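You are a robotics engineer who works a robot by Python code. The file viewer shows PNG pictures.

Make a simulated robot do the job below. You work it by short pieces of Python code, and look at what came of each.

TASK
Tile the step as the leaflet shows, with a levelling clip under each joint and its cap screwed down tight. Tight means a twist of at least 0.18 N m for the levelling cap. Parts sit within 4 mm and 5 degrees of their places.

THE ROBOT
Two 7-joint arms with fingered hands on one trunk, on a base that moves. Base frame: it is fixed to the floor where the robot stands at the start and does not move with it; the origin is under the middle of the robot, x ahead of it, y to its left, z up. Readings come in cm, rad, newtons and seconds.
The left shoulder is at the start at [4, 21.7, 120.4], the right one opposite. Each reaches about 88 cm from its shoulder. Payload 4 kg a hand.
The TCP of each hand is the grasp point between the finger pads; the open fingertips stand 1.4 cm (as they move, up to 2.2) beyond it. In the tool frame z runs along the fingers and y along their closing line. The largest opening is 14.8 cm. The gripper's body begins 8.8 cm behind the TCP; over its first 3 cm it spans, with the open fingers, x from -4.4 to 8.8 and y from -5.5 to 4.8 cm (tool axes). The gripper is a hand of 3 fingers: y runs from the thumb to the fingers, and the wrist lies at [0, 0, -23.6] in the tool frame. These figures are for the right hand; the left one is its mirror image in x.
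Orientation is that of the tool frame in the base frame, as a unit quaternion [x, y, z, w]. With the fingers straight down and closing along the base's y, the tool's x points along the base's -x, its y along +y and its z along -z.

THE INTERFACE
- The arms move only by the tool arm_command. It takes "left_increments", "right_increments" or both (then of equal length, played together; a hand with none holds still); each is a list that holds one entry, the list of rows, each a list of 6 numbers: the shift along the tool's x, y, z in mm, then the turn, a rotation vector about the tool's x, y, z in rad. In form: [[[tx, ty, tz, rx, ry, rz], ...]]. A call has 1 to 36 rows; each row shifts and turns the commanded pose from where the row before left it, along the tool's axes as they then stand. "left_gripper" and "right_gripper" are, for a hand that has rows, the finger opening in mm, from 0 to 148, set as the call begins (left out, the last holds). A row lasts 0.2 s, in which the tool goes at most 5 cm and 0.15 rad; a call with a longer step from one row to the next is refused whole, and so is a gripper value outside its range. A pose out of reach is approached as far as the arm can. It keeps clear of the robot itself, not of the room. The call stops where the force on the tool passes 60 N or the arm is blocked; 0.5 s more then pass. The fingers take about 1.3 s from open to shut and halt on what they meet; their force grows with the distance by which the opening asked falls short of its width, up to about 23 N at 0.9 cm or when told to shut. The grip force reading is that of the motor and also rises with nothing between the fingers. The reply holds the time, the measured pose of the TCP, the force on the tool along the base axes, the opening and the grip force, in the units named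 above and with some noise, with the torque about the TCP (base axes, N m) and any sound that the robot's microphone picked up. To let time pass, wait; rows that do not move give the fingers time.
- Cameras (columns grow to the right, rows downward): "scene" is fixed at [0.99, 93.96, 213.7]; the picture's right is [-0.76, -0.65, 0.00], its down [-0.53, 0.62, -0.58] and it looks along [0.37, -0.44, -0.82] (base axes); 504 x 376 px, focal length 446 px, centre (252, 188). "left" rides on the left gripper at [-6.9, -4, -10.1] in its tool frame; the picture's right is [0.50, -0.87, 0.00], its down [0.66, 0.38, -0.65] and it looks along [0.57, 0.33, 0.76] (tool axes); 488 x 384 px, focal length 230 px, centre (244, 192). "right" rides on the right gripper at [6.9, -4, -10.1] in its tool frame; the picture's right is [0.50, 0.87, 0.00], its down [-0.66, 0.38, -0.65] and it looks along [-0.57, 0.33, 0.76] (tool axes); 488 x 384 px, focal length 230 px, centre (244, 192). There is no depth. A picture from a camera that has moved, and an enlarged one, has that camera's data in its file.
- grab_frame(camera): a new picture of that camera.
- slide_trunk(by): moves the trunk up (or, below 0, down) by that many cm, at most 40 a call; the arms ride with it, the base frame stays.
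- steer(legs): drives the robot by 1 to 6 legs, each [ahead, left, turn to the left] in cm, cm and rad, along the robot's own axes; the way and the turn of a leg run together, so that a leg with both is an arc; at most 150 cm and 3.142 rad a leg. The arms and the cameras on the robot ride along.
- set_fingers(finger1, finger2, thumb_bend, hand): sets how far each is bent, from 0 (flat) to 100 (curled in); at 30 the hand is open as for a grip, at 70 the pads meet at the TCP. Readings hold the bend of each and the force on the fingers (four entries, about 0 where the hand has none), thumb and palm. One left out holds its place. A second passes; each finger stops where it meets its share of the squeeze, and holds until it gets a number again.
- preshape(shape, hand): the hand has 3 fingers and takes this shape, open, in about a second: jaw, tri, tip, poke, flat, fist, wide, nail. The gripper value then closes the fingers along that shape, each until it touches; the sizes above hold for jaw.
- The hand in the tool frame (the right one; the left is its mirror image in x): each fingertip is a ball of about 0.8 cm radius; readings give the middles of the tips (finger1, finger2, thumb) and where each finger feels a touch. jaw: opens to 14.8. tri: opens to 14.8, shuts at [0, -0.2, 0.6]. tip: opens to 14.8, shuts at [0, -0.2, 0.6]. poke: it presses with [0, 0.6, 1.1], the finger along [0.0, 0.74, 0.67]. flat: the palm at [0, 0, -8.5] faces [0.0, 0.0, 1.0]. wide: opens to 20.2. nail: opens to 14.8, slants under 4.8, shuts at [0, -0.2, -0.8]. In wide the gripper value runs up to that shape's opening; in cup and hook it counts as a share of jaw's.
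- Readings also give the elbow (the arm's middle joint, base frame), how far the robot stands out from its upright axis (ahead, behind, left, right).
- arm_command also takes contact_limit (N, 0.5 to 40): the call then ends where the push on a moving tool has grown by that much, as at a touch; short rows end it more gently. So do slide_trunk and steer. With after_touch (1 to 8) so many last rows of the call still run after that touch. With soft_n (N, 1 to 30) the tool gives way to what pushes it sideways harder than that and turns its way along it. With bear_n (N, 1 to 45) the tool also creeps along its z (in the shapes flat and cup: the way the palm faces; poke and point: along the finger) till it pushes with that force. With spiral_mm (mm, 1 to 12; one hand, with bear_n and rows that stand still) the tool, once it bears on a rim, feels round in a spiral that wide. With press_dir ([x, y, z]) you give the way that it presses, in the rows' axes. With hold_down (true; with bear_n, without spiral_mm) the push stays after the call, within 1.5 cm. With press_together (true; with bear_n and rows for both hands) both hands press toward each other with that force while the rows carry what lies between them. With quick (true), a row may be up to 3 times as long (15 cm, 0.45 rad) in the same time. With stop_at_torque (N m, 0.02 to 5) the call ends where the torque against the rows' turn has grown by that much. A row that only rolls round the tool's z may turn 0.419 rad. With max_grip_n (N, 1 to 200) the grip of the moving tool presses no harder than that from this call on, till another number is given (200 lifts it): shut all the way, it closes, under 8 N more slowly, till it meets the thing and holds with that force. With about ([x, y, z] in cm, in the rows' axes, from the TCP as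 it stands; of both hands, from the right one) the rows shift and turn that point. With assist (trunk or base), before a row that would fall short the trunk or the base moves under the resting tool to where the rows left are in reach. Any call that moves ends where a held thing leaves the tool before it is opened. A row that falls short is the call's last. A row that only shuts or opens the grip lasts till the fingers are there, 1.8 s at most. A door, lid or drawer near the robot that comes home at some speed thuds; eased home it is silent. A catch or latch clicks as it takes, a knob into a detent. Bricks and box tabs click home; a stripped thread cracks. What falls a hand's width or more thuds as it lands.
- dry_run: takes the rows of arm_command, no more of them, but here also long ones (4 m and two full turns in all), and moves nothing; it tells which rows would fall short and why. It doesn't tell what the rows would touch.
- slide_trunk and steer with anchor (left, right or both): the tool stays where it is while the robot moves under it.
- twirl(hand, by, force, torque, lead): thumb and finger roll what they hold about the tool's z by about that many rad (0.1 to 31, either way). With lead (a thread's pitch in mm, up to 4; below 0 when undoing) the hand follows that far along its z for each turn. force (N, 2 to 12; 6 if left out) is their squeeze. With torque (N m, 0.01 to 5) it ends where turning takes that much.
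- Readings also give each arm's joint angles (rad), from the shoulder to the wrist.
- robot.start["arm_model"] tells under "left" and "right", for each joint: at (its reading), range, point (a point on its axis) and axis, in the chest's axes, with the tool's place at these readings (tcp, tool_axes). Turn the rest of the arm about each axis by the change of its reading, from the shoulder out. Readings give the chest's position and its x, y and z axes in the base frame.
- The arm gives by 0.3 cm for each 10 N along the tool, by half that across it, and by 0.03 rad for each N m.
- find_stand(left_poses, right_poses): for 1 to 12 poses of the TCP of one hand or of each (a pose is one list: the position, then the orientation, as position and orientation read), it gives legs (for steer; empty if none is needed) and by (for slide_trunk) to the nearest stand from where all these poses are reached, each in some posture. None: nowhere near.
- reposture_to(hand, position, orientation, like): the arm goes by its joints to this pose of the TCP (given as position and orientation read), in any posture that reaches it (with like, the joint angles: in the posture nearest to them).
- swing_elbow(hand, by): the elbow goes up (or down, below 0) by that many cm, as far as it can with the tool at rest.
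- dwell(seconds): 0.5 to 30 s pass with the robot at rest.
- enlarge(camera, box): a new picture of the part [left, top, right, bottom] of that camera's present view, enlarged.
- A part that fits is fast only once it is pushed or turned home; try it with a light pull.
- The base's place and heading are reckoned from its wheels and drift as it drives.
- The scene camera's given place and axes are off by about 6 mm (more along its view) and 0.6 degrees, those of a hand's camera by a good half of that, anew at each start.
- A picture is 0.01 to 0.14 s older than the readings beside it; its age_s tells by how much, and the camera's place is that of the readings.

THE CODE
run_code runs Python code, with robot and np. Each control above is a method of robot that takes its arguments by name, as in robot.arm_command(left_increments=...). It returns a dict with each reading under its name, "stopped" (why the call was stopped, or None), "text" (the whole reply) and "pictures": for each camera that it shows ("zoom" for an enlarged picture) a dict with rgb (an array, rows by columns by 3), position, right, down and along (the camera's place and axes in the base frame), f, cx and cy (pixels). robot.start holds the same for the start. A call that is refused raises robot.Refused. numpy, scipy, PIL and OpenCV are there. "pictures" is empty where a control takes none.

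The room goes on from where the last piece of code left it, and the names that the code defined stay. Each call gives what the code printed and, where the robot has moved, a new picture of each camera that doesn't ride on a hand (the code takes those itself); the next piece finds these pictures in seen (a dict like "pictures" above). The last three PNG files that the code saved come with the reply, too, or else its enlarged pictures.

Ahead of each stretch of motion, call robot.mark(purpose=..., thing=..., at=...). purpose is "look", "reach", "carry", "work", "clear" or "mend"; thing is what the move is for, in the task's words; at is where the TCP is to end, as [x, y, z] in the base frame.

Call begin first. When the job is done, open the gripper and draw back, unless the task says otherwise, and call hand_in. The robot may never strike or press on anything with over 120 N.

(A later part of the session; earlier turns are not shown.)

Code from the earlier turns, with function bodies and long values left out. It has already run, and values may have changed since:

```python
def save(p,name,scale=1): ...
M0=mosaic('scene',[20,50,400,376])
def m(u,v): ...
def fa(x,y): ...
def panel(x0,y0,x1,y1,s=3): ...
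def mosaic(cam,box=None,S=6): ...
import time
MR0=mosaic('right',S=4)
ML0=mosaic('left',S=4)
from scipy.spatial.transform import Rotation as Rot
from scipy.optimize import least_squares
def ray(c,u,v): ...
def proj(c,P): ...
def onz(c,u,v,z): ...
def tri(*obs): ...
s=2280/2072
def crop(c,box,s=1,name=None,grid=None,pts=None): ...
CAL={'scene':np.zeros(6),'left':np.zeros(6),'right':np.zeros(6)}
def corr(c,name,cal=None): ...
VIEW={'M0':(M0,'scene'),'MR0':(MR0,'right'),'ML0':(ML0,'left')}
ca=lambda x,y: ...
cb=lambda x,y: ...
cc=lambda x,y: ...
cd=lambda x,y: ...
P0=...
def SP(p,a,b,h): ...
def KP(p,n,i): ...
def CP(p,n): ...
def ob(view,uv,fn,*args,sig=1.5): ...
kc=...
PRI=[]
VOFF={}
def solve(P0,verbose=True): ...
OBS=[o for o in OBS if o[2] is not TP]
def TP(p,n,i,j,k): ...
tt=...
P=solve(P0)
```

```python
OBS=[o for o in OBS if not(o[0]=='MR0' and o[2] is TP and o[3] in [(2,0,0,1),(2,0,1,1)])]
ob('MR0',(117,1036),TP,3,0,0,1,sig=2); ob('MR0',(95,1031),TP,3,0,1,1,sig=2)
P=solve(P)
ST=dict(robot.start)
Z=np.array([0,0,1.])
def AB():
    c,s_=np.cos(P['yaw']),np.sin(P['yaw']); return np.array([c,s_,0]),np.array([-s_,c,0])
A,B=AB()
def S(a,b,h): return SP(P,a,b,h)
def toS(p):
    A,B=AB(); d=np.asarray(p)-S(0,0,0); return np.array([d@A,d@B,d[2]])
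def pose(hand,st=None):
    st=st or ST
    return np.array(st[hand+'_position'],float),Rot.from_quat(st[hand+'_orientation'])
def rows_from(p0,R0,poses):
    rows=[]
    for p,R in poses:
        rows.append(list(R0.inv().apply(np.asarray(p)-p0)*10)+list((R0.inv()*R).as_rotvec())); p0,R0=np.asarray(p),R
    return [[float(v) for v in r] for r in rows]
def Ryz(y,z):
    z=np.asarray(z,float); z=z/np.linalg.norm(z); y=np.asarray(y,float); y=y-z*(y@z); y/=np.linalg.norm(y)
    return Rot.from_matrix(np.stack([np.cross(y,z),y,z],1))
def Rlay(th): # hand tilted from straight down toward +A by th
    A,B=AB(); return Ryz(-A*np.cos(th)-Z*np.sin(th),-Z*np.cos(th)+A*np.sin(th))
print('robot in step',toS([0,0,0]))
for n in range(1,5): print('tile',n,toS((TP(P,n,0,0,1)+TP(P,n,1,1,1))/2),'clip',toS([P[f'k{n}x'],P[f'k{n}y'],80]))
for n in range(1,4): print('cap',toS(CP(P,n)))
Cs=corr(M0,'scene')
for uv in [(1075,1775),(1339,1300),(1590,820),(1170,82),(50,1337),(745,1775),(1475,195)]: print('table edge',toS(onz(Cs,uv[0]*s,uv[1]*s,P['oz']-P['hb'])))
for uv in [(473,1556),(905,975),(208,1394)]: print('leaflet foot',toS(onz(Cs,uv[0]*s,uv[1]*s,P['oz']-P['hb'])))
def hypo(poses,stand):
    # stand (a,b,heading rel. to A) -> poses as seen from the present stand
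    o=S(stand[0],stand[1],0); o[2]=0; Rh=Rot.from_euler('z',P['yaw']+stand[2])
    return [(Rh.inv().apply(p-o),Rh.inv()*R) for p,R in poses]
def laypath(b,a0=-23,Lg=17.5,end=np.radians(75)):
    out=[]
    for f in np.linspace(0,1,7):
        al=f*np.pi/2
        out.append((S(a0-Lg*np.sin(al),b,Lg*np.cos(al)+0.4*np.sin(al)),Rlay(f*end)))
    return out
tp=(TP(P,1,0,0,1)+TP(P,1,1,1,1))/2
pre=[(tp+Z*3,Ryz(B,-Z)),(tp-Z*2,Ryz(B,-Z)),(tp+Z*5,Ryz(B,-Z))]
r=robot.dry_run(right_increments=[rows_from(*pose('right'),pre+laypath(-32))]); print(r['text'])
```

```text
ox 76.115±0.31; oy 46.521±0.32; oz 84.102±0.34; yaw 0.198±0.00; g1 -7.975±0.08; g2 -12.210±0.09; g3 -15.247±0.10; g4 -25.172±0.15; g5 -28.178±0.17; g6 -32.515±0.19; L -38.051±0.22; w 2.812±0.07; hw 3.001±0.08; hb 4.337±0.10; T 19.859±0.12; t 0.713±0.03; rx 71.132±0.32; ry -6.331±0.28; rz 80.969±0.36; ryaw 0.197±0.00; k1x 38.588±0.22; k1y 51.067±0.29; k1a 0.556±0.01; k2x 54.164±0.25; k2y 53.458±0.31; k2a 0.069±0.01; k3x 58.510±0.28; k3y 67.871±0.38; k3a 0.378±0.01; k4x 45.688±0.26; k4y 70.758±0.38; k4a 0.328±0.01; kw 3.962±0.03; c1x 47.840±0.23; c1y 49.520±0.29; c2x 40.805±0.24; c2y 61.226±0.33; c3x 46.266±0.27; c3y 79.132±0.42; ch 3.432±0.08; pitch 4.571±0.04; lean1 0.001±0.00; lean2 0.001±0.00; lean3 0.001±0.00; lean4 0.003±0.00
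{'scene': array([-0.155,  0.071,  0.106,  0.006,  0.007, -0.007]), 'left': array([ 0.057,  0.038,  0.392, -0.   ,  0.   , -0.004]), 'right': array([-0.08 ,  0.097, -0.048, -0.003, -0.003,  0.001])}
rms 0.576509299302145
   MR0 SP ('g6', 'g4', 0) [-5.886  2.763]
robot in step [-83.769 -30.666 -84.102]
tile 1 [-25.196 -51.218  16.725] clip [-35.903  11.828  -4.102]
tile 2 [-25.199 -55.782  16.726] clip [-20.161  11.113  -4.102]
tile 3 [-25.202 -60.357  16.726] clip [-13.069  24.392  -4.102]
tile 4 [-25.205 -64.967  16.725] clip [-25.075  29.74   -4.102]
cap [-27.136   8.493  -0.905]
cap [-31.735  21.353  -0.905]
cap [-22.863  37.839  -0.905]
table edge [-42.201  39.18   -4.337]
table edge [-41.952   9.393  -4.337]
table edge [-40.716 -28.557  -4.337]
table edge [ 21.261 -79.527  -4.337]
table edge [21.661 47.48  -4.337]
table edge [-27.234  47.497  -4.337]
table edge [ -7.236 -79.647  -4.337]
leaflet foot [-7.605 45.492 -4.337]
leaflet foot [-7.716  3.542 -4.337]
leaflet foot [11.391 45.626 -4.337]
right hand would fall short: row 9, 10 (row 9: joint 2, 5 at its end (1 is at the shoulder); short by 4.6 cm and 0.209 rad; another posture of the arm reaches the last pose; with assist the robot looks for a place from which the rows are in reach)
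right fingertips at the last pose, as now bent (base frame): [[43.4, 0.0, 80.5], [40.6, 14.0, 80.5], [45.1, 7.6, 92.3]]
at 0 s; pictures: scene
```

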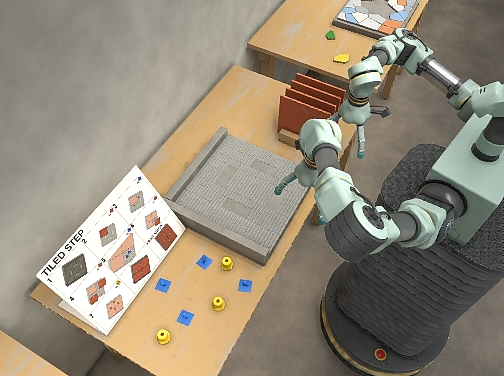

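```python
AM=robot.start['arm_model']
def fk(hand,q,full=False):
    m=AM[hand]; Rm=np.eye(3); t=np.zeros(3); pts=[]; axs=[]
    for i in range(7):
        ax=np.array(m['axis'][i]); ax=ax/np.linalg.norm(ax); p=np.array(m['point'][i])
        pts.append(Rm@p+t); axs.append(Rm@ax)
        d=q[i]-m['at'][i]; K=np.array([[0,-ax[2],ax[1]],[ax[2],0,-ax[0]],[-ax[1],ax[0],0]])
        Ri=np.eye(3)+np.sin(d)*K+(1-np.cos(d))*K@K
        t=Rm@(p-Ri@p)+t; Rm=Rm@Ri
    tcp=Rm@np.array(m['tcp'])+t; Rt=Rm@np.array(m['tool_axes']).T
    return (tcp,Rt,np.array(pts),np.array(axs)) if full else (tcp,Rt)
def ik(hand,p,Rm,q0,iters=60,center=0.0):
    m=AM[hand]; lo,hi=np.array(m['range']).T; q=np.array(q0,float)
    for it in range(iters):
        t,Rt,pts,axs=fk(hand,q,True)
        e=np.concatenate([(p-t)/20,Rot.from_matrix(Rm@Rt.T).as_rotvec()])
        J=np.concatenate([np.cross(axs,t-pts).T/20,axs.T])
        Ji=J.T@np.linalg.inv(J@J.T+1e-3*np.eye(6))
        dq=Ji@e
        if center:
            x=(q-(lo+hi)/2)/((hi-lo)/2); g=-center*x**7
            dq+=(np.eye(7)-Ji@J)@g
        n=np.abs(dq).max()
        if n>0.3: dq*=0.3/n
        q=np.clip(q+dq,lo+0.03,hi-0.03)
        if np.linalg.norm(e)<1e-3 and not center: break
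    t,Rt=fk(hand,q); e=np.concatenate([(p-t)/20,Rot.from_matrix(Rm@Rt.T).as_rotvec()])
    return q,np.linalg.norm(e)
def margin(hand,q):
    lo,hi=np.array(AM[hand]['range']).T; mm=np.minimum(q-lo,hi-q); return mm.min(),int(mm.argmin())+1
def track(hand,poses,q0,cz=120.26,center=0.1,sub=3,verbose=True):
    q=np.array(q0,float); t,Rt=fk(hand,q); pp=t+np.array([0.2,0.06,cz]); Rp=Rot.from_matrix(Rt); out=[]
    for p,R in poses:
        dr=(Rp.inv()*R).as_rotvec(); n=max(sub,int(np.linalg.norm(dr)/0.2),int(np.linalg.norm(p-pp)/5))
        for f in np.linspace(0,1,n+1)[1:]:
            q,e=ik(hand,pp+(p-pp)*f-np.array([0.2,0.06,cz]),(Rp*Rot.from_rotvec(dr*f)).as_matrix(),q,iters=12,center=center)
        pp,Rp=p,R; _,_,pts,_=fk(hand,q,True); out.append((q,e))
        if verbose: print(np.round(q,2),'err %.3f'%e,'margin %.2f j%d'%margin(hand,q),'elbow',np.round(pts[3]+[0,0,cz]),'wrist',np.round(pts[5]+[0,0,cz]))
    return out
qR0=robot.start['right_joint angles']; qL0=robot.start['left_joint angles']
for stand in [(-83.8,-30.7,-0.198),(-74,-5,0),(-74,-12,0.0)]:
    print(stand); track('right',hypo(pre+laypath(-32),stand),qR0)
```

```text
(-83.8, -30.7, -0.198)
[ 1.78  0.2  -1.77  1.   -1.92  1.88  1.55] err 0.000 margin 0.60 j2 elbow [ 39. -26. 127.] wrist [ 61.  -9. 127.]
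[ 1.7   0.21 -1.79  1.03 -1.92  1.78  1.62] err 0.000 margin 0.61 j2 elbow [ 40. -26. 124.] wrist [ 61.  -9. 122.]
[ 1.83  0.19 -1.81  0.98 -1.86  1.89  1.53] err 0.000 margin 0.59 j2 elbow [ 39. -26. 129.] wrist [ 61.  -9. 129.]
[ 1.69 -0.37 -1.83  0.24 -1.88  1.95 -0.18] err 0.173 margin 0.03 j2 elbow [ 37.  -6. 123.] wrist [ 61.   8. 125.]
[ 1.77 -0.05 -1.76  1.26 -2.    1.61  0.64] err 0.000 margin 0.35 j2 elbow [ 40. -17. 127.] wrist [ 50.   9. 124.]
[ 1.82  0.03 -1.86  1.71 -2.23  1.46  1.14] err 0.000 margin 0.43 j2 elbow [ 39. -20. 128.] wrist [ 41.   7. 121.]
[ 1.88 -0.03 -2.05  2.   -2.57  1.45  1.63] err 0.000 margin 0.29 j5 elbow [ 39. -18. 130.] wrist [ 33.   5. 115.]
[ 1.95 -0.29 -2.35  2.15 -2.83  1.56  2.15] err 0.122 margin 0.03 j5 elbow [ 37.  -9. 131.] wrist [ 27.   4. 108.]
[ 1.84 -0.37 -2.54  2.18 -2.83  1.91  2.44] err 0.783 margin 0.03 j3 elbow [ 37.  -7. 127.] wrist [ 25.   1. 103.]
[ 1.59 -0.37 -2.54  2.02 -2.83  2.2   2.48] err 1.118 margin 0.03 j3 elbow [ 37.  -7. 119.] wrist [24.  4. 97.]
(-74, -5, 0)
[ 1.93  1.11 -1.87  1.49 -2.06  1.96  1.29] err 0.000 margin 0.69 j3 elbow [ 22. -53. 126.] wrist [ 49. -46. 127.]
[ 1.79  1.13 -1.83  1.52 -2.06  1.84  1.36] err 0.000 margin 0.74 j3 elbow [ 22. -54. 123.] wrist [ 49. -46. 122.]
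[ 1.96  1.11 -1.86  1.48 -2.08  2.03  1.25] err 0.000 margin 0.71 j3 elbow [ 22. -53. 127.] wrist [ 49. -46. 129.]
[ 1.84  0.81 -1.83  1.69 -1.95  1.8   0.29] err 0.000 margin 0.74 j3 elbow [ 30. -46. 127.] wrist [ 51. -27. 125.]
[ 1.83  0.98 -1.79  2.1  -2.15  1.69  0.61] err 0.000 margin 0.41 j4 elbow [ 26. -50. 126.] wrist [ 41. -27. 124.]
[ 1.79  1.11 -1.82  2.44 -2.47  1.64  0.9 ] err 0.000 margin 0.07 j4 elbow [ 22. -53. 124.] wrist [ 32. -27. 121.]
[ 1.76  1.18 -2.06  2.48 -2.83  1.68  1.19] err 0.486 margin 0.03 j4 elbow [ 20. -55. 122.] wrist [ 30. -29. 114.]
[ 1.99  0.3  -2.54  2.48 -2.83  1.99  2.45] err 0.910 margin 0.03 j3 elbow [ 37. -31. 132.] wrist [ 29. -14. 111.]
[ 1.58 -0.37 -2.54  2.48 -2.83  2.39  2.97] err 0.989 margin 0.03 j3 elbow [ 37.  -7. 118.] wrist [ 15.  -4. 102.]
[ 1.34 -0.37 -2.54  2.48 -2.83  2.56  2.97] err 1.154 margin 0.03 j3 elbow [ 36.  -7. 110.] wrist [ 10.  -4. 100.]
(-74, -12, 0.0)
[ 1.91  1.05 -1.84  1.64 -2.03  1.94  1.52] err 0.000 margin 0.73 j3 elbow [ 24. -52. 126.] wrist [ 49. -39. 127.]
[ 1.78  1.06 -1.81  1.66 -2.05  1.82  1.59] err 0.000 margin 0.76 j3 elbow [ 24. -52. 124.] wrist [ 49. -39. 122.]
[ 1.95  1.04 -1.83  1.63 -2.04  1.99  1.48] err 0.000 margin 0.73 j3 elbow [ 24. -52. 127.] wrist [ 49. -39. 129.]
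[ 1.83  0.66 -1.82  1.71 -1.92  1.76  0.46] err 0.000 margin 0.75 j3 elbow [ 34. -42. 128.] wrist [ 51. -20. 125.]
[ 1.84  0.79 -1.8   2.11 -2.14  1.66  0.82] err 0.000 margin 0.40 j4 elbow [ 31. -46. 127.] wrist [ 41. -20. 124.]
[ 1.84  0.85 -1.89  2.46 -2.49  1.66  1.17] err 0.000 margin 0.05 j4 elbow [ 29. -47. 126.] wrist [ 32. -20. 121.]
[ 2.    0.68 -2.39  2.48 -2.83  1.7   1.75] err 0.546 margin 0.03 j4 elbow [ 32. -43. 131.] wrist [ 31. -20. 115.]
[ 1.96 -0.37 -2.54  2.48 -2.83  2.    2.97] err 0.798 margin 0.03 j3 elbow [ 36.  -7. 131.] wrist [ 21.  -4. 107.]
[ 1.6  -0.37 -2.54  2.48 -2.83  2.37  2.97] err 0.815 margin 0.03 j3 elbow [ 37.  -7. 119.] wrist [ 15.  -4. 102.]
[ 1.37 -0.37 -2.54  2.48 -2.83  2.54  2.97] err 1.023 margin 0.03 j3 elbow [ 36.  -7. 111.] wrist [ 11.  -4. 100.]
at 0 s; pictures: none, as the robot has not moved
```

```python
def Rrack(g):
    A,B=AB(); return Ryz(B,-Z*np.cos(g)+A*np.sin(g))
def tilepath(n,b,g,a0=-23.5,Lg=17.5,pitch=np.radians(8),N=7):
    A,B=AB()
    tp=(TP(P,n,0,0,1)+TP(P,n,1,1,1))/2; Rr=Rrack(g)
    out=[(tp+Z*3,Rr),(tp-Z*2,Rr),(tp+Z*5,Rr)]
    Rs=Rot.from_rotvec(Z*np.pi/2)*Rr
    out.append(((tp+Z*5+S(a0,b,Lg+4))/2,Rot.from_rotvec(Z*np.pi/4)*Rr))
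    for f in np.linspace(0,1,N):
        al=f*np.pi/2
        out.append((S(a0-Lg*np.sin(al),b,Lg*np.cos(al)+0.4*np.sin(al)),Rot.from_rotvec(-B*al)*Rs*Rot.from_rotvec([-f*pitch,0,0])))
    return out
print(tilepath(1,-32,0.5)[-1][1].as_matrix())
for stand in [(-78,-20,-0.44),(-80,-20,-0.6)]:
  for b in (-12,-32):
    for cz in (120,):
        print(stand,b,cz); track('right',hypo(tilepath(1,b,np.radians(28),N=4),stand),qR0,cz=cz)
```

```text
[[ 0.642 -0.107  0.759]
 [-0.766 -0.089  0.636]
 [-0.    -0.99  -0.139]]
(-78, -20, -0.44) -12 120
[ 1.68  0.46 -1.6   1.64 -2.23  1.46  1.95] err 0.000 margin 0.63 j5 elbow [ 38. -35. 124.] wrist [ 51. -11. 125.]
[ 1.64  0.45 -1.7   1.65 -2.25  1.33  2.05] err 0.000 margin 0.61 j5 elbow [ 38. -35. 122.] wrist [ 51. -11. 120.]
[ 1.79  0.45 -1.7   1.63 -2.11  1.39  1.98] err 0.000 margin 0.75 j5 elbow [ 37. -35. 127.] wrist [ 51. -11. 127.]
[ 1.74  0.15 -1.62  1.48 -1.8   1.27  1.33] err 0.000 margin 0.55 j2 elbow [ 40. -24. 126.] wrist [ 50.   2. 127.]
[ 1.63 -0.37 -1.6   0.68 -1.54  1.52  0.18] err 0.242 margin 0.03 j2 elbow [ 37.  -6. 122.] wrist [ 53.  17. 123.]
[ 1.68 -0.13 -1.75  1.77 -2.23  0.98  1.26] err 0.000 margin 0.27 j2 elbow [ 39. -14. 124.] wrist [ 34.  13. 118.]
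[ 1.9  -0.37 -2.26  2.28 -2.83  1.5   2.22] err 0.968 margin 0.03 j5 elbow [ 36.  -6. 129.] wrist [ 20.   4. 108.]
[ 1.33 -0.37 -2.54  2.03 -2.83  2.71  2.57] err 2.689 margin 0.03 j3 elbow [ 36.  -7. 110.] wrist [17.  4. 92.]
(-78, -20, -0.44) -32 120
[ 1.68  0.46 -1.6   1.64 -2.23  1.46  1.95] err 0.000 margin 0.63 j5 elbow [ 38. -35. 124.] wrist [ 51. -11. 125.]
[ 1.64  0.45 -1.7   1.65 -2.25  1.33  2.05] err 0.000 margin 0.61 j5 elbow [ 38. -35. 122.] wrist [ 51. -11. 120.]
[ 1.79  0.45 -1.7   1.63 -2.11  1.39  1.98] err 0.000 margin 0.75 j5 elbow [ 37. -35. 127.] wrist [ 51. -11. 127.]
[ 1.73  0.33 -1.62  1.45 -1.72  1.3   1.08] err 0.000 margin 0.73 j2 elbow [ 39. -31. 126.] wrist [ 54.  -7. 127.]
[ 1.64 -0.01 -1.64  0.94 -1.51  1.59 -0.02] err 0.000 margin 0.39 j2 elbow [ 40. -18. 122.] wrist [ 59.   2. 122.]
[ 1.58  0.4  -1.66  1.94 -2.05  0.99  0.77] err 0.000 margin 0.58 j4 elbow [ 39. -33. 120.] wrist [ 42.  -5. 118.]
[ 0.94  0.57 -1.42  2.36 -2.83  1.17  0.76] err 0.361 margin 0.03 j5 elbow [ 30. -39. 102.] wrist [ 30. -11. 106.]
[-0.08  0.33 -0.64  2.06 -2.52  0.47 -0.63] err 0.000 margin 0.34 j5 elbow [  3. -32.  85.] wrist [ 24. -14.  88.]
(-80, -20, -0.6) -12 120
[ 1.68  0.19 -1.61  1.36 -2.13  1.38  1.81] err 0.000 margin 0.59 j2 elbow [ 40. -26. 124.] wrist [ 54.  -1. 125.]
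[ 1.64  0.18 -1.7   1.37 -2.12  1.26  1.89] err 0.000 margin 0.59 j2 elbow [ 40. -26. 122.] wrist [ 54.  -1. 120.]
[ 1.78  0.18 -1.7   1.35 -2.    1.32  1.82] err 0.000 margin 0.58 j2 elbow [ 40. -25. 127.] wrist [ 54.  -1. 127.]
[ 1.73 -0.11 -1.6   1.17 -1.71  1.3   1.09] err 0.000 margin 0.29 j2 elbow [ 39. -15. 126.] wrist [ 50.  11. 127.]
[ 1.64 -0.37 -1.61  0.61 -1.51  1.55  0.08] err 0.775 margin 0.03 j2 elbow [ 37.  -6. 122.] wrist [ 55.  16. 123.]
[ 1.64 -0.3  -1.71  1.56 -2.07  0.95  1.  ] err 0.000 margin 0.10 j2 elbow [ 38.  -8. 122.] wrist [ 33.  19. 118.]
[ 1.65 -0.36 -2.1   2.09 -2.83  1.28  1.84] err 0.716 margin 0.03 j5 elbow [ 37.  -7. 121.] wrist [ 20.  10. 107.]
[ 1.3  -0.37 -2.54  1.99 -2.83  2.76  2.61] err 3.058 margin 0.03 j3 elbow [ 35.  -7. 109.] wrist [16.  4. 91.]
(-80, -20, -0.6) -32 120
[ 1.68  0.19 -1.61  1.36 -2.13  1.38  1.81] err 0.000 margin 0.59 j2 elbow [ 40. -26. 124.] wrist [ 54.  -1. 125.]
[ 1.64  0.18 -1.7   1.37 -2.12  1.26  1.89] err 0.000 margin 0.59 j2 elbow [ 40. -26. 122.] wrist [ 54.  -1. 120.]
[ 1.78  0.18 -1.7   1.35 -2.    1.32  1.82] err 0.000 margin 0.58 j2 elbow [ 40. -25. 127.] wrist [ 54.  -1. 127.]
[ 1.71  0.04 -1.61  1.12 -1.65  1.35  0.85] err 0.000 margin 0.44 j2 elbow [ 40. -20. 125.] wrist [ 56.   3. 127.]
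[ 1.62 -0.37 -1.72  0.06 -1.52  1.93 -0.62] err 0.515 margin 0.03 j2 elbow [ 37.  -6. 121.] wrist [ 63.   3. 123.]
[ 1.31 -0.37 -2.54  0.06 -2.09  2.83 -2.97] err 2.125 margin 0.03 j3 elbow [ 35.  -7. 109.] wrist [ 61.   3. 103.]
[ 0.04 -0.2  -2.27  0.83 -2.81  2.83 -2.64] err 4.563 margin 0.03 j6 elbow [  3. -12.  85.] wrist [-8.  6. 66.]
[-0.1  -0.   -0.44  1.92 -2.36  0.89 -1.25] err 0.000 margin 0.40 j2 elbow [  3. -20.  83.] wrist [28. -9. 88.]
at 0 s; pictures: none, as the robot has not moved
```

```python
def ik3(hand,p,Rm,q0,q3,iters=40):
    q=np.array(q0,float); q[2]=q3; idx=[0,1,3,4,5,6]
    for it in range(iters):
        t,Rt,pts,axs=fk(hand,q,True)
        e=np.concatenate([(p-t)/20,Rot.from_matrix(Rm@Rt.T).as_rotvec()])
        if np.linalg.norm(e)<1e-3: break
        J=np.concatenate([np.cross(axs,t-pts).T/20,axs.T])[:,idx]
        dq=J.T@np.linalg.solve(J@J.T+1e-3*np.eye(6),e); n=np.abs(dq).max()
        if n>0.4: dq*=0.4/n
        q[idx]+=dq
    return q,np.linalg.norm(e)
def track3(hand,poses,q0,q3,cz=120.26,verbose=True):
    q=np.array(q0,float); t,Rt=fk(hand,q); off=np.array([0.2,0.06,cz]); pp=t+off; Rp=Rot.from_matrix(Rt); worst=9
    for q3_ in np.linspace(q[2],q3,6): q,e=ik3(hand,t,Rt,q,q3_)
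    for p,R in poses:
        dr=(Rp.inv()*R).as_rotvec(); n=max(2,int(np.linalg.norm(dr)/0.2),int(np.linalg.norm(p-pp)/6))
        for f in np.linspace(0,1,n+1)[1:]:
            q,e=ik3(hand,pp+(p-pp)*f-off,(Rp*Rot.from_rotvec(dr*f)).as_matrix(),q,q3,iters=15)
        pp,Rp=p,R; _,_,pts,_=fk(hand,q,True); worst=min(worst,margin(hand,q)[0]-10*(e>0.01))
        if verbose: print(np.round(q,2),'err %.3f'%e,'margin %.2f j%d'%margin(hand,q),'elbow',np.round(pts[3]+[0,0,cz]),'wrist',np.round(pts[5]+[0,0,cz]))
    return worst
for stand in [(-78,-16,-0.3)]:
  for b in (-32,):
    for q3 in (-1.3,-0.9,-0.5):
        print(stand,b,q3); track3('right',hypo(tilepath(1,b,np.radians(25),N=5),stand),qR0,q3,cz=125)
```

```text
(-78, -16, -0.3) -32 -1.3
[ 1.4   0.68 -1.3   1.7  -2.48  1.69  1.75] err 0.000 margin 0.39 j5 elbow [ 34. -42. 121.] wrist [ 51. -21. 125.]
[ 1.29  0.67 -1.3   1.69 -2.53  1.61  1.78] err 0.000 margin 0.33 j5 elbow [ 33. -42. 117.] wrist [ 51. -21. 120.]
[ 1.44  0.68 -1.3   1.7  -2.46  1.72  1.73] err 0.000 margin 0.41 j5 elbow [ 34. -42. 122.] wrist [ 51. -21. 127.]
[ 1.45  0.55 -1.3   1.56 -2.11  1.6   0.99] err 0.000 margin 0.75 j5 elbow [ 36. -38. 122.] wrist [ 54. -17. 127.]
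[ 1.4   0.25 -1.3   1.16 -2.    1.77  0.03] err 0.000 margin 0.65 j2 elbow [ 40. -28. 120.] wrist [ 60.  -9. 123.]
[ 1.27  0.55 -1.3   1.88 -2.21  1.42  0.48] err 0.000 margin 0.64 j4 elbow [ 35. -38. 116.] wrist [ 46. -13. 120.]
[ 0.98  0.72 -1.3   2.28 -2.78  1.24  0.7 ] err 0.000 margin 0.08 j5 elbow [ 29. -44. 109.] wrist [ 34. -16. 113.]
[ 0.55  0.8  -1.3   2.31 -3.44  0.9   0.86] err 0.000 margin -0.58 j5 elbow [ 19. -46. 102.] wrist [ 26. -19. 102.]
[ 0.27  0.74 -1.3   1.95 -4.58  0.57  1.71] err 0.000 margin -1.71 j5 elbow [ 12. -44.  97.] wrist [ 23. -20.  88.]
(-78, -16, -0.3) -32 -0.9
[ 1.15  0.58 -0.9   1.7  -2.83  2.04  1.45] err 0.000 margin 0.03 j5 elbow [ 34. -40. 114.] wrist [ 51. -21. 125.]
[ 1.05  0.57 -0.9   1.69 -2.85  1.93  1.48] err 0.000 margin 0.01 j5 elbow [ 32. -40. 111.] wrist [ 51. -21. 120.]
[ 1.2   0.58 -0.9   1.7  -2.82  2.08  1.43] err 0.000 margin 0.04 j5 elbow [ 34. -40. 115.] wrist [ 51. -21. 127.]
[ 1.22  0.45 -0.9   1.56 -2.51  1.98  0.76] err 0.000 margin 0.35 j5 elbow [ 36. -36. 115.] wrist [ 54. -17. 127.]
[ 1.22  0.16 -0.9   1.16 -2.52  2.14 -0.17] err 0.000 margin 0.35 j5 elbow [ 39. -25. 114.] wrist [ 60.  -9. 123.]
[ 1.    0.43 -0.9   1.88 -2.54  1.84  0.19] err 0.000 margin 0.32 j5 elbow [ 34. -35. 108.] wrist [ 46. -13. 120.]
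[ 0.68  0.6  -0.9   2.28 -2.84  1.52  0.33] err 0.000 margin 0.03 j5 elbow [ 25. -40. 102.] wrist [ 34. -16. 113.]
[ 0.25  0.69 -0.9   2.31 -3.19  0.93  0.41] err 0.000 margin -0.32 j5 elbow [ 13. -43.  97.] wrist [ 26. -19. 102.]
[ 0.    0.63 -0.9   1.95 -4.34  0.24  1.49] err 0.000 margin -1.48 j5 elbow [  6. -41.  94.] wrist [ 23. -20.  88.]
(-78, -16, -0.3) -32 -0.5
[ 0.96  0.37 -0.5   1.7  -3.39  2.48  0.93] err 0.000 margin -0.53 j5 elbow [ 34. -34. 107.] wrist [ 51. -21. 125.]
[ 0.86  0.37 -0.5   1.69 -3.33  2.31  1.02] err 0.000 margin -0.47 j5 elbow [ 32. -34. 105.] wrist [ 51. -21. 120.]
[ 1.01  0.37 -0.5   1.7  -3.42  2.55  0.89] err 0.000 margin -0.56 j5 elbow [ 34. -34. 109.] wrist [ 51. -21. 127.]
[ 1.04  0.25 -0.5   1.56 -3.13  2.49  0.29] err 0.000 margin -0.27 j5 elbow [ 36. -29. 109.] wrist [ 54. -17. 127.]
[ 1.09  0.   -0.5   1.16 -3.22  2.6  -0.61] err 0.000 margin -0.36 j5 elbow [ 37. -20. 110.] wrist [ 60.  -9. 123.]
[ 0.78  0.18 -0.5   1.88 -3.11  2.41 -0.34] err 0.001 margin -0.25 j5 elbow [ 31. -27. 101.] wrist [ 46. -13. 120.]
[ 0.43  0.32 -0.5   2.28 -3.06  1.93 -0.18] err 0.000 margin -0.19 j5 elbow [ 21. -32.  94.] wrist [ 34. -16. 113.]
[-0.    0.43 -0.5   2.31 -2.97  1.1  -0.16] err 0.000 margin -0.11 j5 elbow [  6. -36.  91.] wrist [ 26. -19. 102.]
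[-0.22  0.41 -0.5   1.95 -2.09  0.22 -0.93] err 0.000 margin 0.57 j4 elbow [ -1. -35.  91.] wrist [ 23. -20.  88.]
at 0 s; pictures: none, as the robot has not moved
```

```python
def flip(hand,q):
    t,Rt=fk(hand,q); best=[]
    for d5 in np.linspace(-3,3,7):
        for d7 in (-2,0,2):
            q0=np.array(q,float); q0[5]=-q[5]; q0[4]=d5; q0[6]=d7
            qq,e=ik3(hand,t,Rt,q0,q[2]); qq=(qq+np.pi)%(2*np.pi)-np.pi
            if e<0.01 and qq[5]*q[5]<0 and abs(qq[3]-q[3])<0.1: return qq
qRf=flip('right',qR0); print(qRf)
for stand in [(-78,-16,-0.3)]:
  for b,g in ((-32,25),(-32,0),(-12,25)):
    for q3 in (-1.3,-0.9):
        print(stand,b,g,q3); track3('right',hypo(tilepath(1,b,np.radians(g),N=5),stand),qRf,q3,cz=125)
```

```text
[ 1.728  0.188 -1.319  1.887  2.611 -2.236  0.976]
(-78, -16, -0.3) -32 25 -1.3
[ 1.4   0.68 -1.3   1.7   1.69 -1.69 -0.36] err 0.001 margin 0.81 j4 elbow [ 34. -42. 121.] wrist [ 51. -21. 125.]
[ 1.29  0.67 -1.3   1.69  1.57 -1.61 -0.4 ] err 0.000 margin 0.82 j4 elbow [ 33. -42. 117.] wrist [ 51. -21. 120.]
[ 1.44  0.68 -1.3   1.7   1.74 -1.72 -0.35] err 0.000 margin 0.81 j4 elbow [ 34. -42. 122.] wrist [ 51. -21. 127.]
[ 1.45  0.55 -1.3   1.56  1.98 -1.6  -1.2 ] err 0.000 margin 0.88 j5 elbow [ 36. -38. 122.] wrist [ 54. -17. 127.]
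[ 1.4   0.25 -1.3   1.16  2.24 -1.78 -2.01] err 0.000 margin 0.62 j5 elbow [ 40. -28. 120.] wrist [ 60.  -9. 123.]
[ 1.27  0.55 -1.3   1.88  1.74 -1.42 -1.85] err 0.000 margin 0.64 j4 elbow [ 35. -38. 116.] wrist [ 46. -13. 120.]
[ 0.98  0.72 -1.3   2.28  1.05 -1.24 -1.75] err 0.000 margin 0.23 j4 elbow [ 29. -44. 109.] wrist [ 34. -16. 113.]
[ 0.55  0.8  -1.3   2.31  0.18 -0.9  -1.81] err 0.000 margin 0.21 j4 elbow [ 19. -46. 102.] wrist [ 26. -19. 102.]
[ 0.27  0.74 -1.3   1.95 -1.15 -0.57 -1.14] err 0.000 margin 0.57 j4 elbow [ 12. -44.  97.] wrist [ 23. -20.  88.]
(-78, -16, -0.3) -32 25 -0.9
[ 1.15  0.58 -0.9   1.7   1.68 -2.04 -0.32] err 0.000 margin 0.81 j4 elbow [ 34. -40. 114.] wrist [ 51. -21. 125.]
[ 1.05  0.57 -0.9   1.69  1.55 -1.93 -0.4 ] err 0.000 margin 0.82 j4 elbow [ 32. -40. 111.] wrist [ 51. -21. 120.]
[ 1.2   0.58 -0.9   1.7   1.74 -2.08 -0.29] err 0.000 margin 0.78 j6 elbow [ 34. -40. 115.] wrist [ 51. -21. 127.]
[ 1.22  0.45 -0.9   1.56  1.94 -1.98 -1.08] err 0.000 margin 0.85 j2 elbow [ 36. -36. 115.] wrist [ 54. -17. 127.]
[ 1.22  0.16 -0.9   1.16  2.11 -2.14 -1.83] err 0.000 margin 0.56 j2 elbow [ 39. -25. 114.] wrist [ 60.  -9. 123.]
[ 1.    0.43 -0.9   1.88  1.76 -1.84 -1.78] err 0.000 margin 0.64 j4 elbow [ 34. -35. 108.] wrist [ 46. -13. 120.]
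[ 0.68  0.6  -0.9   2.28  1.19 -1.52 -1.92] err 0.000 margin 0.24 j4 elbow [ 25. -40. 102.] wrist [ 34. -16. 113.]
[ 0.25  0.69 -0.9   2.31  0.44 -0.93 -2.24] err 0.001 margin 0.21 j4 elbow [ 13. -43.  97.] wrist [ 26. -19. 102.]
[ 0.    0.63 -0.9   1.95 -1.07 -0.24 -1.53] err 0.000 margin 0.57 j4 elbow [  6. -41.  94.] wrist [ 23. -20.  88.]
(-78, -16, -0.3) -32 0 -1.3
[ 1.48  0.42 -1.3   1.18  2.17 -2.19 -0.37] err 0.000 margin 0.67 j6 elbow [ 38. -34. 123.] wrist [ 61. -18. 127.]
[ 1.39  0.42 -1.3   1.18  2.05 -2.08 -0.44] err 0.000 margin 0.78 j6 elbow [ 38. -34. 120.] wrist [ 61. -18. 122.]
[ 1.52  0.42 -1.3   1.17  2.22 -2.23 -0.35] err 0.000 margin 0.63 j6 elbow [ 38. -34. 124.] wrist [ 61. -18. 129.]
[ 1.51  0.26 -1.3   1.21  2.23 -2.24 -0.93] err 0.000 margin 0.62 j6 elbow [ 40. -29. 124.] wrist [ 59.  -9. 129.]
[ 1.43  0.07 -1.3   1.15  2.1  -2.18 -1.64] err 0.000 margin 0.47 j2 elbow [ 40. -21. 121.] wrist [ 57.   1. 125.]
[ 1.29  0.32 -1.3   1.91  1.75 -2.09 -1.27] err 0.000 margin 0.60 j4 elbow [ 38. -31. 116.] wrist [ 42.  -4. 123.]
[ 0.95  0.42 -1.3   2.34  1.21 -2.23 -1.1 ] err 0.000 margin 0.17 j4 elbow [ 32. -34. 106.] wrist [ 30.  -7. 115.]
[ 0.43  0.51 -1.3   2.37  0.15 -1.75 -1.51] err 0.000 margin 0.15 j4 elbow [ 18. -37.  95.] wrist [ 21. -10. 102.]
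[ 0.15  0.53 -1.3   1.98 -0.84 -1.18 -1.26] err 0.000 margin 0.54 j4 elbow [ 10. -38.  93.] wrist [ 18. -11.  88.]
(-78, -16, -0.3) -32 0 -0.9
[ 1.31  0.34 -0.9   1.18  2.16 -2.61 -0.15] err 0.000 margin 0.25 j6 elbow [ 38. -32. 118.] wrist [ 61. -18. 127.]
[ 1.22  0.34 -0.9   1.18  1.98 -2.46 -0.29] err 0.000 margin 0.40 j6 elbow [ 37. -32. 115.] wrist [ 61. -18. 122.]
[ 1.34  0.34 -0.9   1.17  2.23 -2.68 -0.09] err 0.000 margin 0.18 j6 elbow [ 39. -32. 119.] wrist [ 61. -18. 129.]
[ 1.33  0.17 -0.9   1.21  2.29 -2.78 -0.61] err 0.000 margin 0.09 j6 elbow [ 40. -26. 118.] wrist [ 59.  -9. 129.]
[ 1.25 -0.02 -0.9   1.15  2.06 -2.66 -1.4 ] err 0.000 margin 0.20 j6 elbow [ 39. -18. 115.] wrist [ 57.   1. 125.]
[ 1.    0.17 -0.9   1.91  1.92 -2.72 -1.08] err 0.000 margin 0.15 j6 elbow [ 35. -26. 107.] wrist [ 42.  -4. 123.]
[ 0.6   0.25 -0.9   2.34  1.2  -2.5  -1.37] err 0.000 margin 0.17 j4 elbow [ 26. -28.  97.] wrist [ 30.  -7. 115.]
[ 0.1   0.35 -0.9   2.37  0.08 -1.54 -2.  ] err 0.000 margin 0.15 j4 elbow [  9. -32.  90.] wrist [ 21. -10. 102.]
[-0.13  0.4  -0.9   1.98 -0.99 -0.78 -1.56] err 0.000 margin 0.54 j4 elbow [  1. -34.  91.] wrist [ 18. -11.  88.]
(-78, -16, -0.3) -12 25 -1.3
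[ 1.4   0.68 -1.3   1.7   1.69 -1.69 -0.36] err 0.001 margin 0.81 j4 elbow [ 34. -42. 121.] wrist [ 51. -21. 125.]
[ 1.29  0.67 -1.3   1.69  1.57 -1.61 -0.4 ] err 0.000 margin 0.82 j4 elbow [ 33. -42. 117.] wrist [ 51. -21. 120.]
[ 1.44  0.68 -1.3   1.7   1.74 -1.72 -0.35] err 0.000 margin 0.81 j4 elbow [ 34. -42. 122.] wrist [ 51. -21. 127.]
[ 1.44  0.37 -1.3   1.61  1.89 -1.63 -0.96] err 0.000 margin 0.77 j2 elbow [ 39. -32. 121.] wrist [ 51.  -8. 127.]
[ 1.39 -0.16 -1.3   1.01  2.07 -1.68 -1.81] err 0.000 margin 0.25 j2 elbow [ 39. -13. 120.] wrist [ 54.  10. 123.]
[ 1.22  0.05 -1.3   1.76  1.54 -1.62 -1.45] err 0.000 margin 0.45 j2 elbow [ 38. -21. 113.] wrist [ 40.   6. 120.]
[ 0.84  0.1  -1.3   2.15  0.96 -1.8  -1.41] err 0.000 margin 0.36 j4 elbow [ 32. -23. 101.] wrist [ 29.   3. 113.]
[ 0.35  0.19 -1.3   2.17  0.14 -1.37 -1.89] err 0.000 margin 0.34 j4 elbow [ 17. -26.  91.] wrist [ 20.   0. 102.]
[ 0.12  0.25 -1.3   1.83 -0.88 -0.7  -1.69] err 0.000 margin 0.65 j2 elbow [  9. -28.  89.] wrist [17. -1. 88.]
(-78, -16, -0.3) -12 25 -0.9
[ 1.15  0.58 -0.9   1.7   1.68 -2.04 -0.32] err 0.000 margin 0.81 j4 elbow [ 34. -40. 114.] wrist [ 51. -21. 125.]
[ 1.05  0.57 -0.9   1.69  1.55 -1.93 -0.4 ] err 0.000 margin 0.82 j4 elbow [ 32. -40. 111.] wrist [ 51. -21. 120.]
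[ 1.2   0.58 -0.9   1.7   1.74 -2.08 -0.29] err 0.000 margin 0.78 j6 elbow [ 34. -40. 115.] wrist [ 51. -21. 127.]
[ 1.19  0.25 -0.9   1.61  1.86 -2.08 -0.84] err 0.000 margin 0.65 j2 elbow [ 38. -29. 114.] wrist [ 51.  -8. 127.]
[ 1.21 -0.25 -0.9   1.01  1.84 -2.04 -1.7 ] err 0.000 margin 0.15 j2 elbow [ 37. -11. 115.] wrist [ 54.  10. 123.]
[ 0.89 -0.12 -0.9   1.76  1.52 -2.14 -1.47] err 0.000 margin 0.29 j2 elbow [ 33. -15. 104.] wrist [ 40.   6. 120.]
[ 0.43 -0.11 -0.9   2.15  0.91 -2.06 -1.83] err 0.000 margin 0.29 j2 elbow [ 21. -15.  93.] wrist [ 29.   3. 113.]
[-0.03 -0.01 -0.9   2.17  0.21 -1.24 -2.53] err 0.000 margin 0.34 j4 elbow [  5. -19.  88.] wrist [ 20.   0. 102.]
[-0.17  0.1  -0.9   1.83 -0.63 -0.31 -2.42] err 0.001 margin 0.50 j2 elbow [ -1. -23.  89.] wrist [17. -1. 88.]
at 0 s; pictures: none, as the robot has not moved
```

```python
def short(t): 
    import re
    return ' | '.join(l for l in t.split('\n') if 'fingertips at' not in l)[:420]
for stand in [(-78,-16,-0.3),(-78,-20,-0.44),(-76,-10,-0.2)]:
  for b,g in ((-32,25),(-32,0),(-12,25)):
    ps=hypo(tilepath(1,b,np.radians(g),N=10),stand)
    r=robot.dry_run(right_increments=[rows_from(*pose('right'),ps)]); print(stand,b,g,short(r['text']))
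```

```text
(-78, -16, -0.3) -32 25 right hand would fall short: row 11, 12, 13, 14 (row 11: joint 5 at its end (1 is at the shoulder); short by 2.9 cm and 0.157 rad; another posture of the arm reaches the last pose; with assist the robot looks for a place from which the rows are in reach)
(-78, -16, -0.3) -32 0 right hand would fall short: row 10, 11, 12, 13, 14 (row 10: joint 5 at its end (1 is at the shoulder); short by 1.9 cm and 0.105 rad; the last pose is in reach with the trunk moved by -10.0 cm; with assist the robot looks for a place from which the rows are in reach)
(-78, -16, -0.3) -12 25 right hand would fall short: row 10, 11, 12, 13, 14 (row 10: joint 5 at its end (1 is at the shoulder); short by 2.2 cm and 0.122 rad; the last pose is in reach with the trunk moved by -10.0 cm; with assist the robot looks for a place from which the rows are in reach)
(-78, -20, -0.44) -32 25 right hand would fall short: row 11, 12, 13, 14 (row 11: joint 5 at its end (1 is at the shoulder); short by 3.2 cm and 0.175 rad; another posture of the arm reaches the last pose; with assist the robot looks for a place from which the rows are in reach)
(-78, -20, -0.44) -32 0 right hand would fall short: row 10, 11, 12, 13, 14 (row 10: joint 5 at its end (1 is at the shoulder); short by 1.1 cm and 0.052 rad; the last pose is in reach with the trunk moved by -10.0 cm; with assist the robot looks for a place from which the rows are in reach)
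(-78, -20, -0.44) -12 25 right hand would fall short: row 5, 10, 11, 12, 13, 14 (row 5: joint 2 at its end (1 is at the shoulder); short by 1.2 cm and 0.052 rad; the last pose is in reach with the trunk moved by -15.0 cm; with assist the robot looks for a place from which the rows are in reach)
(-76, -10, -0.2) -32 25 every row is in reach
(-76, -10, -0.2) -32 0 right hand would fall short: row 10, 11, 12, 13, 14 (row 10: joint 4, 5 at its end (1 is at the shoulder); short by 2.7 cm and 0.157 rad; another posture of the arm reaches the last pose; with assist the robot looks for a place from which the rows are in reach)
(-76, -10, -0.2) -12 25 right hand would fall short: row 10, 11, 12, 13, 14 (row 10: joint 5 at its end (1 is at the shoulder); short by 2.9 cm and 0.157 rad; no clear posture reaches the last pose from here; it does with the base 0.0 cm ahead and 10.0 to the left; it does with the tool turned by [-0.087, 0.157, 0.192] rad about the base axes; with assist the robot looks for a place from which the rows are in reach)
at 0 s; pictures: scene
```

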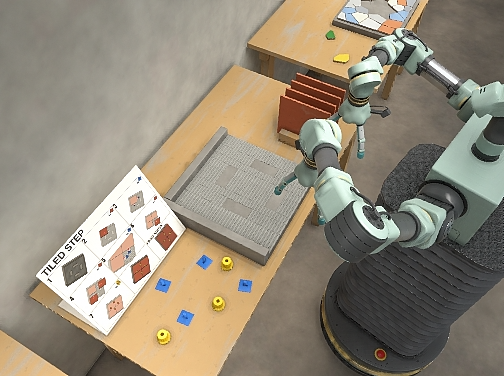

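```python
def tilepath2(n,b,g,psi=0,a0=-23.5,Lg=17.4,pitch=np.radians(8),al0=np.radians(20),N=8):
    A,B=AB()
    tp=(TP(P,n,0,0,1)+TP(P,n,1,1,1))/2; Rr=Rrack(g)
    out=[(tp+Z*3,Rr),(tp-Z*2,Rr),(tp+Z*4,Rr)]
    Ry=Rot.from_rotvec(Z*psi); A2=Ry.apply(A); B2=Ry.apply(B)
    Rs=Rot.from_rotvec(Z*(np.pi/2+psi))*Rr
    base=S(a0-Lg,b,0)+A2*Lg
    lay=[]
    for f in np.linspace(0,1,N):
        al=al0+f*(np.pi/2-al0)
        lay.append((base-A2*Lg*np.sin(al)+Z*(Lg*np.cos(al)+0.4*np.sin(al)),Rot.from_rotvec(-B2*al)*Rs*Rot.from_rotvec([-f*pitch,0,0])))
    p1,R1=lay[0]; p1=p1+Z*2.5
    for f in (0.33,0.66,1): out.append((out[2][0]*(1-f)+p1*f,Rr*Rot.from_rotvec((Rr.inv()*R1).as_rotvec()*f)))
    return out+lay
def lsh(stand): 
    c,s_=np.cos(stand[2]),np.sin(stand[2]); return np.array([stand[0]+4*c-21.7*s_,stand[1]+4*s_+21.7*c])
t0=time.time()
for stand in [(-76,-16,-0.3),(-75,-14,-0.3),(-75,-13,-0.4),(-76,-18,-0.4)]:
  print(stand,'left shoulder to clip1',np.linalg.norm(lsh(stand)-[-10,-20.2]).round(1))
  for dz in (-5,0,6):
    line=[]
    for b,g,psi in ((-32,25,0),(-32,30,0),(-32,28,10),(-28,28,0),(-28,28,12)):
      ps=[(p-Z*dz,R) for p,R in hypo(tilepath2(1,b,np.radians(g),np.radians(psi)),stand)]
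      t=robot.dry_run(right_increments=[rows_from(*pose('right'),ps)])['text']
      line.append('ok' if 'every row' in t else t[t.find('row'):t.find('rad')].replace(' (1 is at the shoulder)','').replace('at its end','')[:60])
    print('  dz',dz,line)
print(time.time()-t0)
```

```text
(-76, -16, -0.3) left shoulder to clip1 60.6
  dz -5 ['row 11, 12, 13, 14 (row 11: joint 4 ; short by 2.9 cm and 0.', 'row 11, 12, 13 (row 11: joint 4, 5 ; short by 1.4 cm and 0.0', 'ok', 'row 11, 12, 13, 14 (row 11: joint 4, 5 ; short by 2.9 cm and', 'ok']
  dz 0 ['row 10, 11, 12, 13, 14 (row 10: joint 5 ; short by 0.6 cm an', 'ok', 'ok', 'row 10, 11, 12, 13, 14 (row 10: joint 5 ; short by 1.0 cm an', 'ok']
  dz 6 ['row 10, 11, 12, 13, 14 (row 10: joint 5 ; short by 1.5 cm an', 'ok', 'ok', 'row 10, 11, 12, 13, 14 (row 10: joint 5 ; short by 2.0 cm an', 'ok']
(-75, -14, -0.3) left shoulder to clip1 60.5
  dz -5 ['row 10, 11, 12, 13, 14 (row 10: joint 4 ; short by 0.4 cm an', 'row 11, 12, 13 (row 11: joint 4 ; short by 2.0 cm and 0.105 ', 'ok', 'row 10, 11, 12, 13, 14 (row 10: joint 4 ; short by 0.5 cm an', 'ok']
  dz 0 ['row 11, 12, 13, 14 (row 11: joint 4, 5 ; short by 2.8 cm and', 'ok', 'ok', 'row 10, 11, 12, 13, 14 (row 10: joint 5 ; short by 0.5 cm an', 'ok']
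  dz 6 ['row 10, 11, 12, 13, 14 (row 10: joint 5 ; short by 0.7 cm an', 'ok', 'ok', 'row 10, 11, 12, 13, 14 (row 10: joint 5 ; short by 1.3 cm an', 'ok']
(-75, -13, -0.4) left shoulder to clip1 58.8
  dz -5 ['row 11, 12, 13, 14 (row 11: joint 4, 5 ; short by 0.6 cm and', 'ok', 'ok', 'row 11, 12, 13, 14 (row 11: joint 4, 5 ; short by 1.3 cm and', 'ok']
  dz 0 ['row 11, 12, 13, 14 (row 11: joint 5 ; short by 1.2 cm and 0.', 'ok', 'ok', 'row 11, 12, 13, 14 (row 11: joint 5 ; short by 2.2 cm and 0.', 'ok']
  dz 6 ['ok', 'ok', 'ok', 'row 11, 12, 13, 14 (row 11: joint 5 ; short by 3.0 cm and 0.', 'ok']
(-76, -18, -0.4) left shoulder to clip1 57.7
  dz -5 ['row 11, 12, 13, 14 (row 11: joint 5 ; short by 2.4 cm and 0.', 'row 11, 12, 13, 14 (row 11: joint 5 ; short by 0.6 cm and 0.', 'ok', 'row 11, 12, 13, 14 (row 11: joint 5 ; short by 3.0 cm and 0.', 'ok']
  dz 0 ['row 10, 11, 12, 13, 14 (row 10: joint 5 ; short by 0.6 cm an', 'row 11, 12, 13 (row 11: joint 5 ; short by 1.4 cm and 0.07 ', 'ok', 'row 10, 11, 12, 13, 14 (row 10: joint 5 ; short by 1.0 cm an', 'ok']
  dz 6 ['row 10, 11, 12, 13, 14 (row 10: joint 5 ; short by 1.6 cm an', 'row 11 (row 11: joint 5 ; short by 1.3 cm and 0.07 ', 'ok', 'row 10, 11, 12, 13, 14 (row 10: joint 5 ; short by 1.9 cm an', 'ok']
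24.442410230636597
at 0 s; pictures: scene
```

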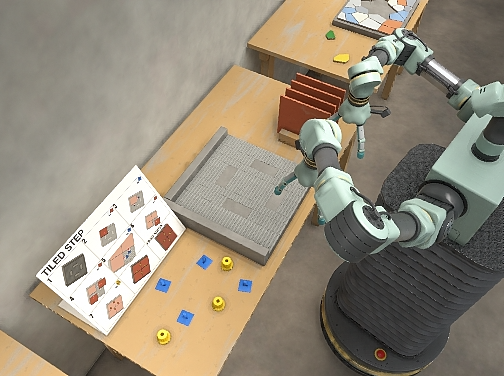

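```python
for i in range(4):
    r=robot.grab_frame(camera='right'); c=r['pictures']['right']
    print([k for k in r.keys()][:6], r.get('right_position'),r.get('right_orientation'),c['position'],c['along'])
stand=(-75.5,-14.5,-0.36)
o=S(stand[0],stand[1],0); turn=P['yaw']+stand[2]; print(o,turn)
# the way and the turn of a leg run together: find the leg whose arc ends at o
def arc_end(l):
    th=l[2]; M=np.array([[np.sin(th),-(1-np.cos(th))],[1-np.cos(th),np.sin(th)]])/th
    return M
leg=np.linalg.solve(arc_end([0,0,turn]),o[:2]); print(leg)
robot.mark(purpose='reach',thing='first tile (drive to the working stand)',at=[44.0,11.0,109.8])
r=robot.steer(legs=[[float(leg[0]),float(leg[1]),float(turn)]]); ST=dict(r); print(r['text'])
```

```text
['stopped', 'text', 'taken', 'pictures'] None None [ 31.29  -2.4  119.97] [ 0.566  0.325 -0.758]
['stopped', 'text', 'taken', 'pictures'] None None [ 31.29  -2.4  119.97] [ 0.566  0.325 -0.758]
['stopped', 'text', 'taken', 'pictures'] None None [ 31.29  -2.4  119.97] [ 0.566  0.325 -0.758]
['stopped', 'text', 'taken', 'pictures'] None None [ 31.29  -2.4  119.97] [ 0.566  0.325 -0.758]
[ 4.933 17.475 84.102] -0.16231883595775362
[ 3.504 17.837]
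t: 2.0
left_position: [42.35, 43.21, 114.43]
left_orientation: [0.08, 0.997, -0.002, -0.002]
left_wrist_force: [-0.2, 0.2, 0.1]
left_moment: [-0.07, 0.04, 0.03]
left_finger_gap: 14.76
left_grip_force: 0.0
left_shape: jaw
left_bend: [30.0, 30.0, 30.0]
left_finger forces: [0.0, 0.0, 0.0, 0.0, 0.0, 0.0]
left_fingertips: [[-7.09, 4.08, 0.62], [7.08, 4.06, 0.6], [0.05, -8.19, 0.55]]
left_joint angles: [-0.244, 2.222, 0.518, 2.217, -1.424, 1.614, -1.225]
left_elbow: [25.22, 64.76, 142.55]
right_position: [43.07, 12.94, 109.88]
right_orientation: [0.082, 0.997, -0.001, -0.001]
right_wrist_force: [-0.5, 0.5, -0.3]
right_moment: [-0.03, 0.01, 0.04]
right_finger_gap: 14.8
right_grip_force: 0.1
right_shape: jaw
right_bend: [30.0, 30.0, 30.0]
right_finger forces: [0.0, 0.2, 0.1, 0.1, 0.0, 0.1]
right_fingertips: [[7.15, 4.13, 0.62], [-7.01, 4.12, 0.56], [-0.03, -8.2, 0.64]]
right_joint angles: [1.73, 0.188, -1.319, 1.885, -2.128, 2.236, 2.517]
right_elbow: [40.26, -14.15, 126.79]
trunk travel left (down, up): [-37.5, 13.1]
robot x, y, heading: [5.26, 17.72, -0.164]
stands out: [47.2, 27.6, 58.0, 31.7]
chest position: [5.22, 17.57, 120.41]
chest axes: [[0.9871, -0.16, -0.0021], [0.16, 0.9871, -0.0015], [0.0023, 0.0011, 1.0]]
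at 2 s; pictures: scene
```

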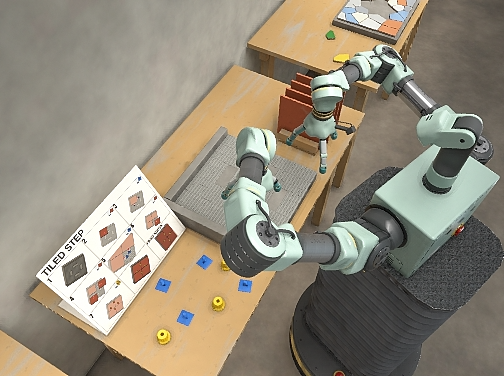

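```python
MR1=mosaic('right',S=4); ML1=mosaic('left',box=[0,0,488,200],S=4)
print(robot.grab_frame(camera='right')['text'])
for c in (MR1,ML1): print({k:v for k,v in c.items() if k!='rgb'})
def overlay(c,nm,fnset=(SP,),extra=[]):
    C=corr(c,nm); pts=[]
    seen_=set()
    for v,uv,fn,args,sig in OBS:
        if (fn,args) in seen_: continue
        seen_.add((fn,args)); X=fn(P,*args)
        if (X-C['position'])@C['along']>1: pts.append(proj(C,X))
    return pts+[proj(C,X) for X in extra]
crop(MR1,[0,0,1952,1300],0.85,'a.png',grid=100,pts=overlay(MR1,'right'))
crop(ML1,[0,0,1200,800],1,'b.png',grid=100,pts=overlay(ML1,'left'))
```

```text
taken
{'position': array([ 35.78,  10.12, 119.97]), 'right': array([-0.352,  0.936,  0.002]), 'down': array([0.711, 0.266, 0.651]), 'along': array([ 0.608,  0.231, -0.759]), 'f': 922.0, 'cx': 976.0, 'cy': 768.0, 'age_s': 0.04}
{'position': array([ 48.86,  38.12, 124.47]), 'right': array([-0.632, -0.775,  0.002]), 'down': array([-0.585,  0.479,  0.655]), 'along': array([-0.508,  0.412, -0.756]), 'f': 922.0, 'cx': 976.0, 'cy': 768.0, 'age_s': 0.026}
at 2 s; pictures: a.png, b.png
```

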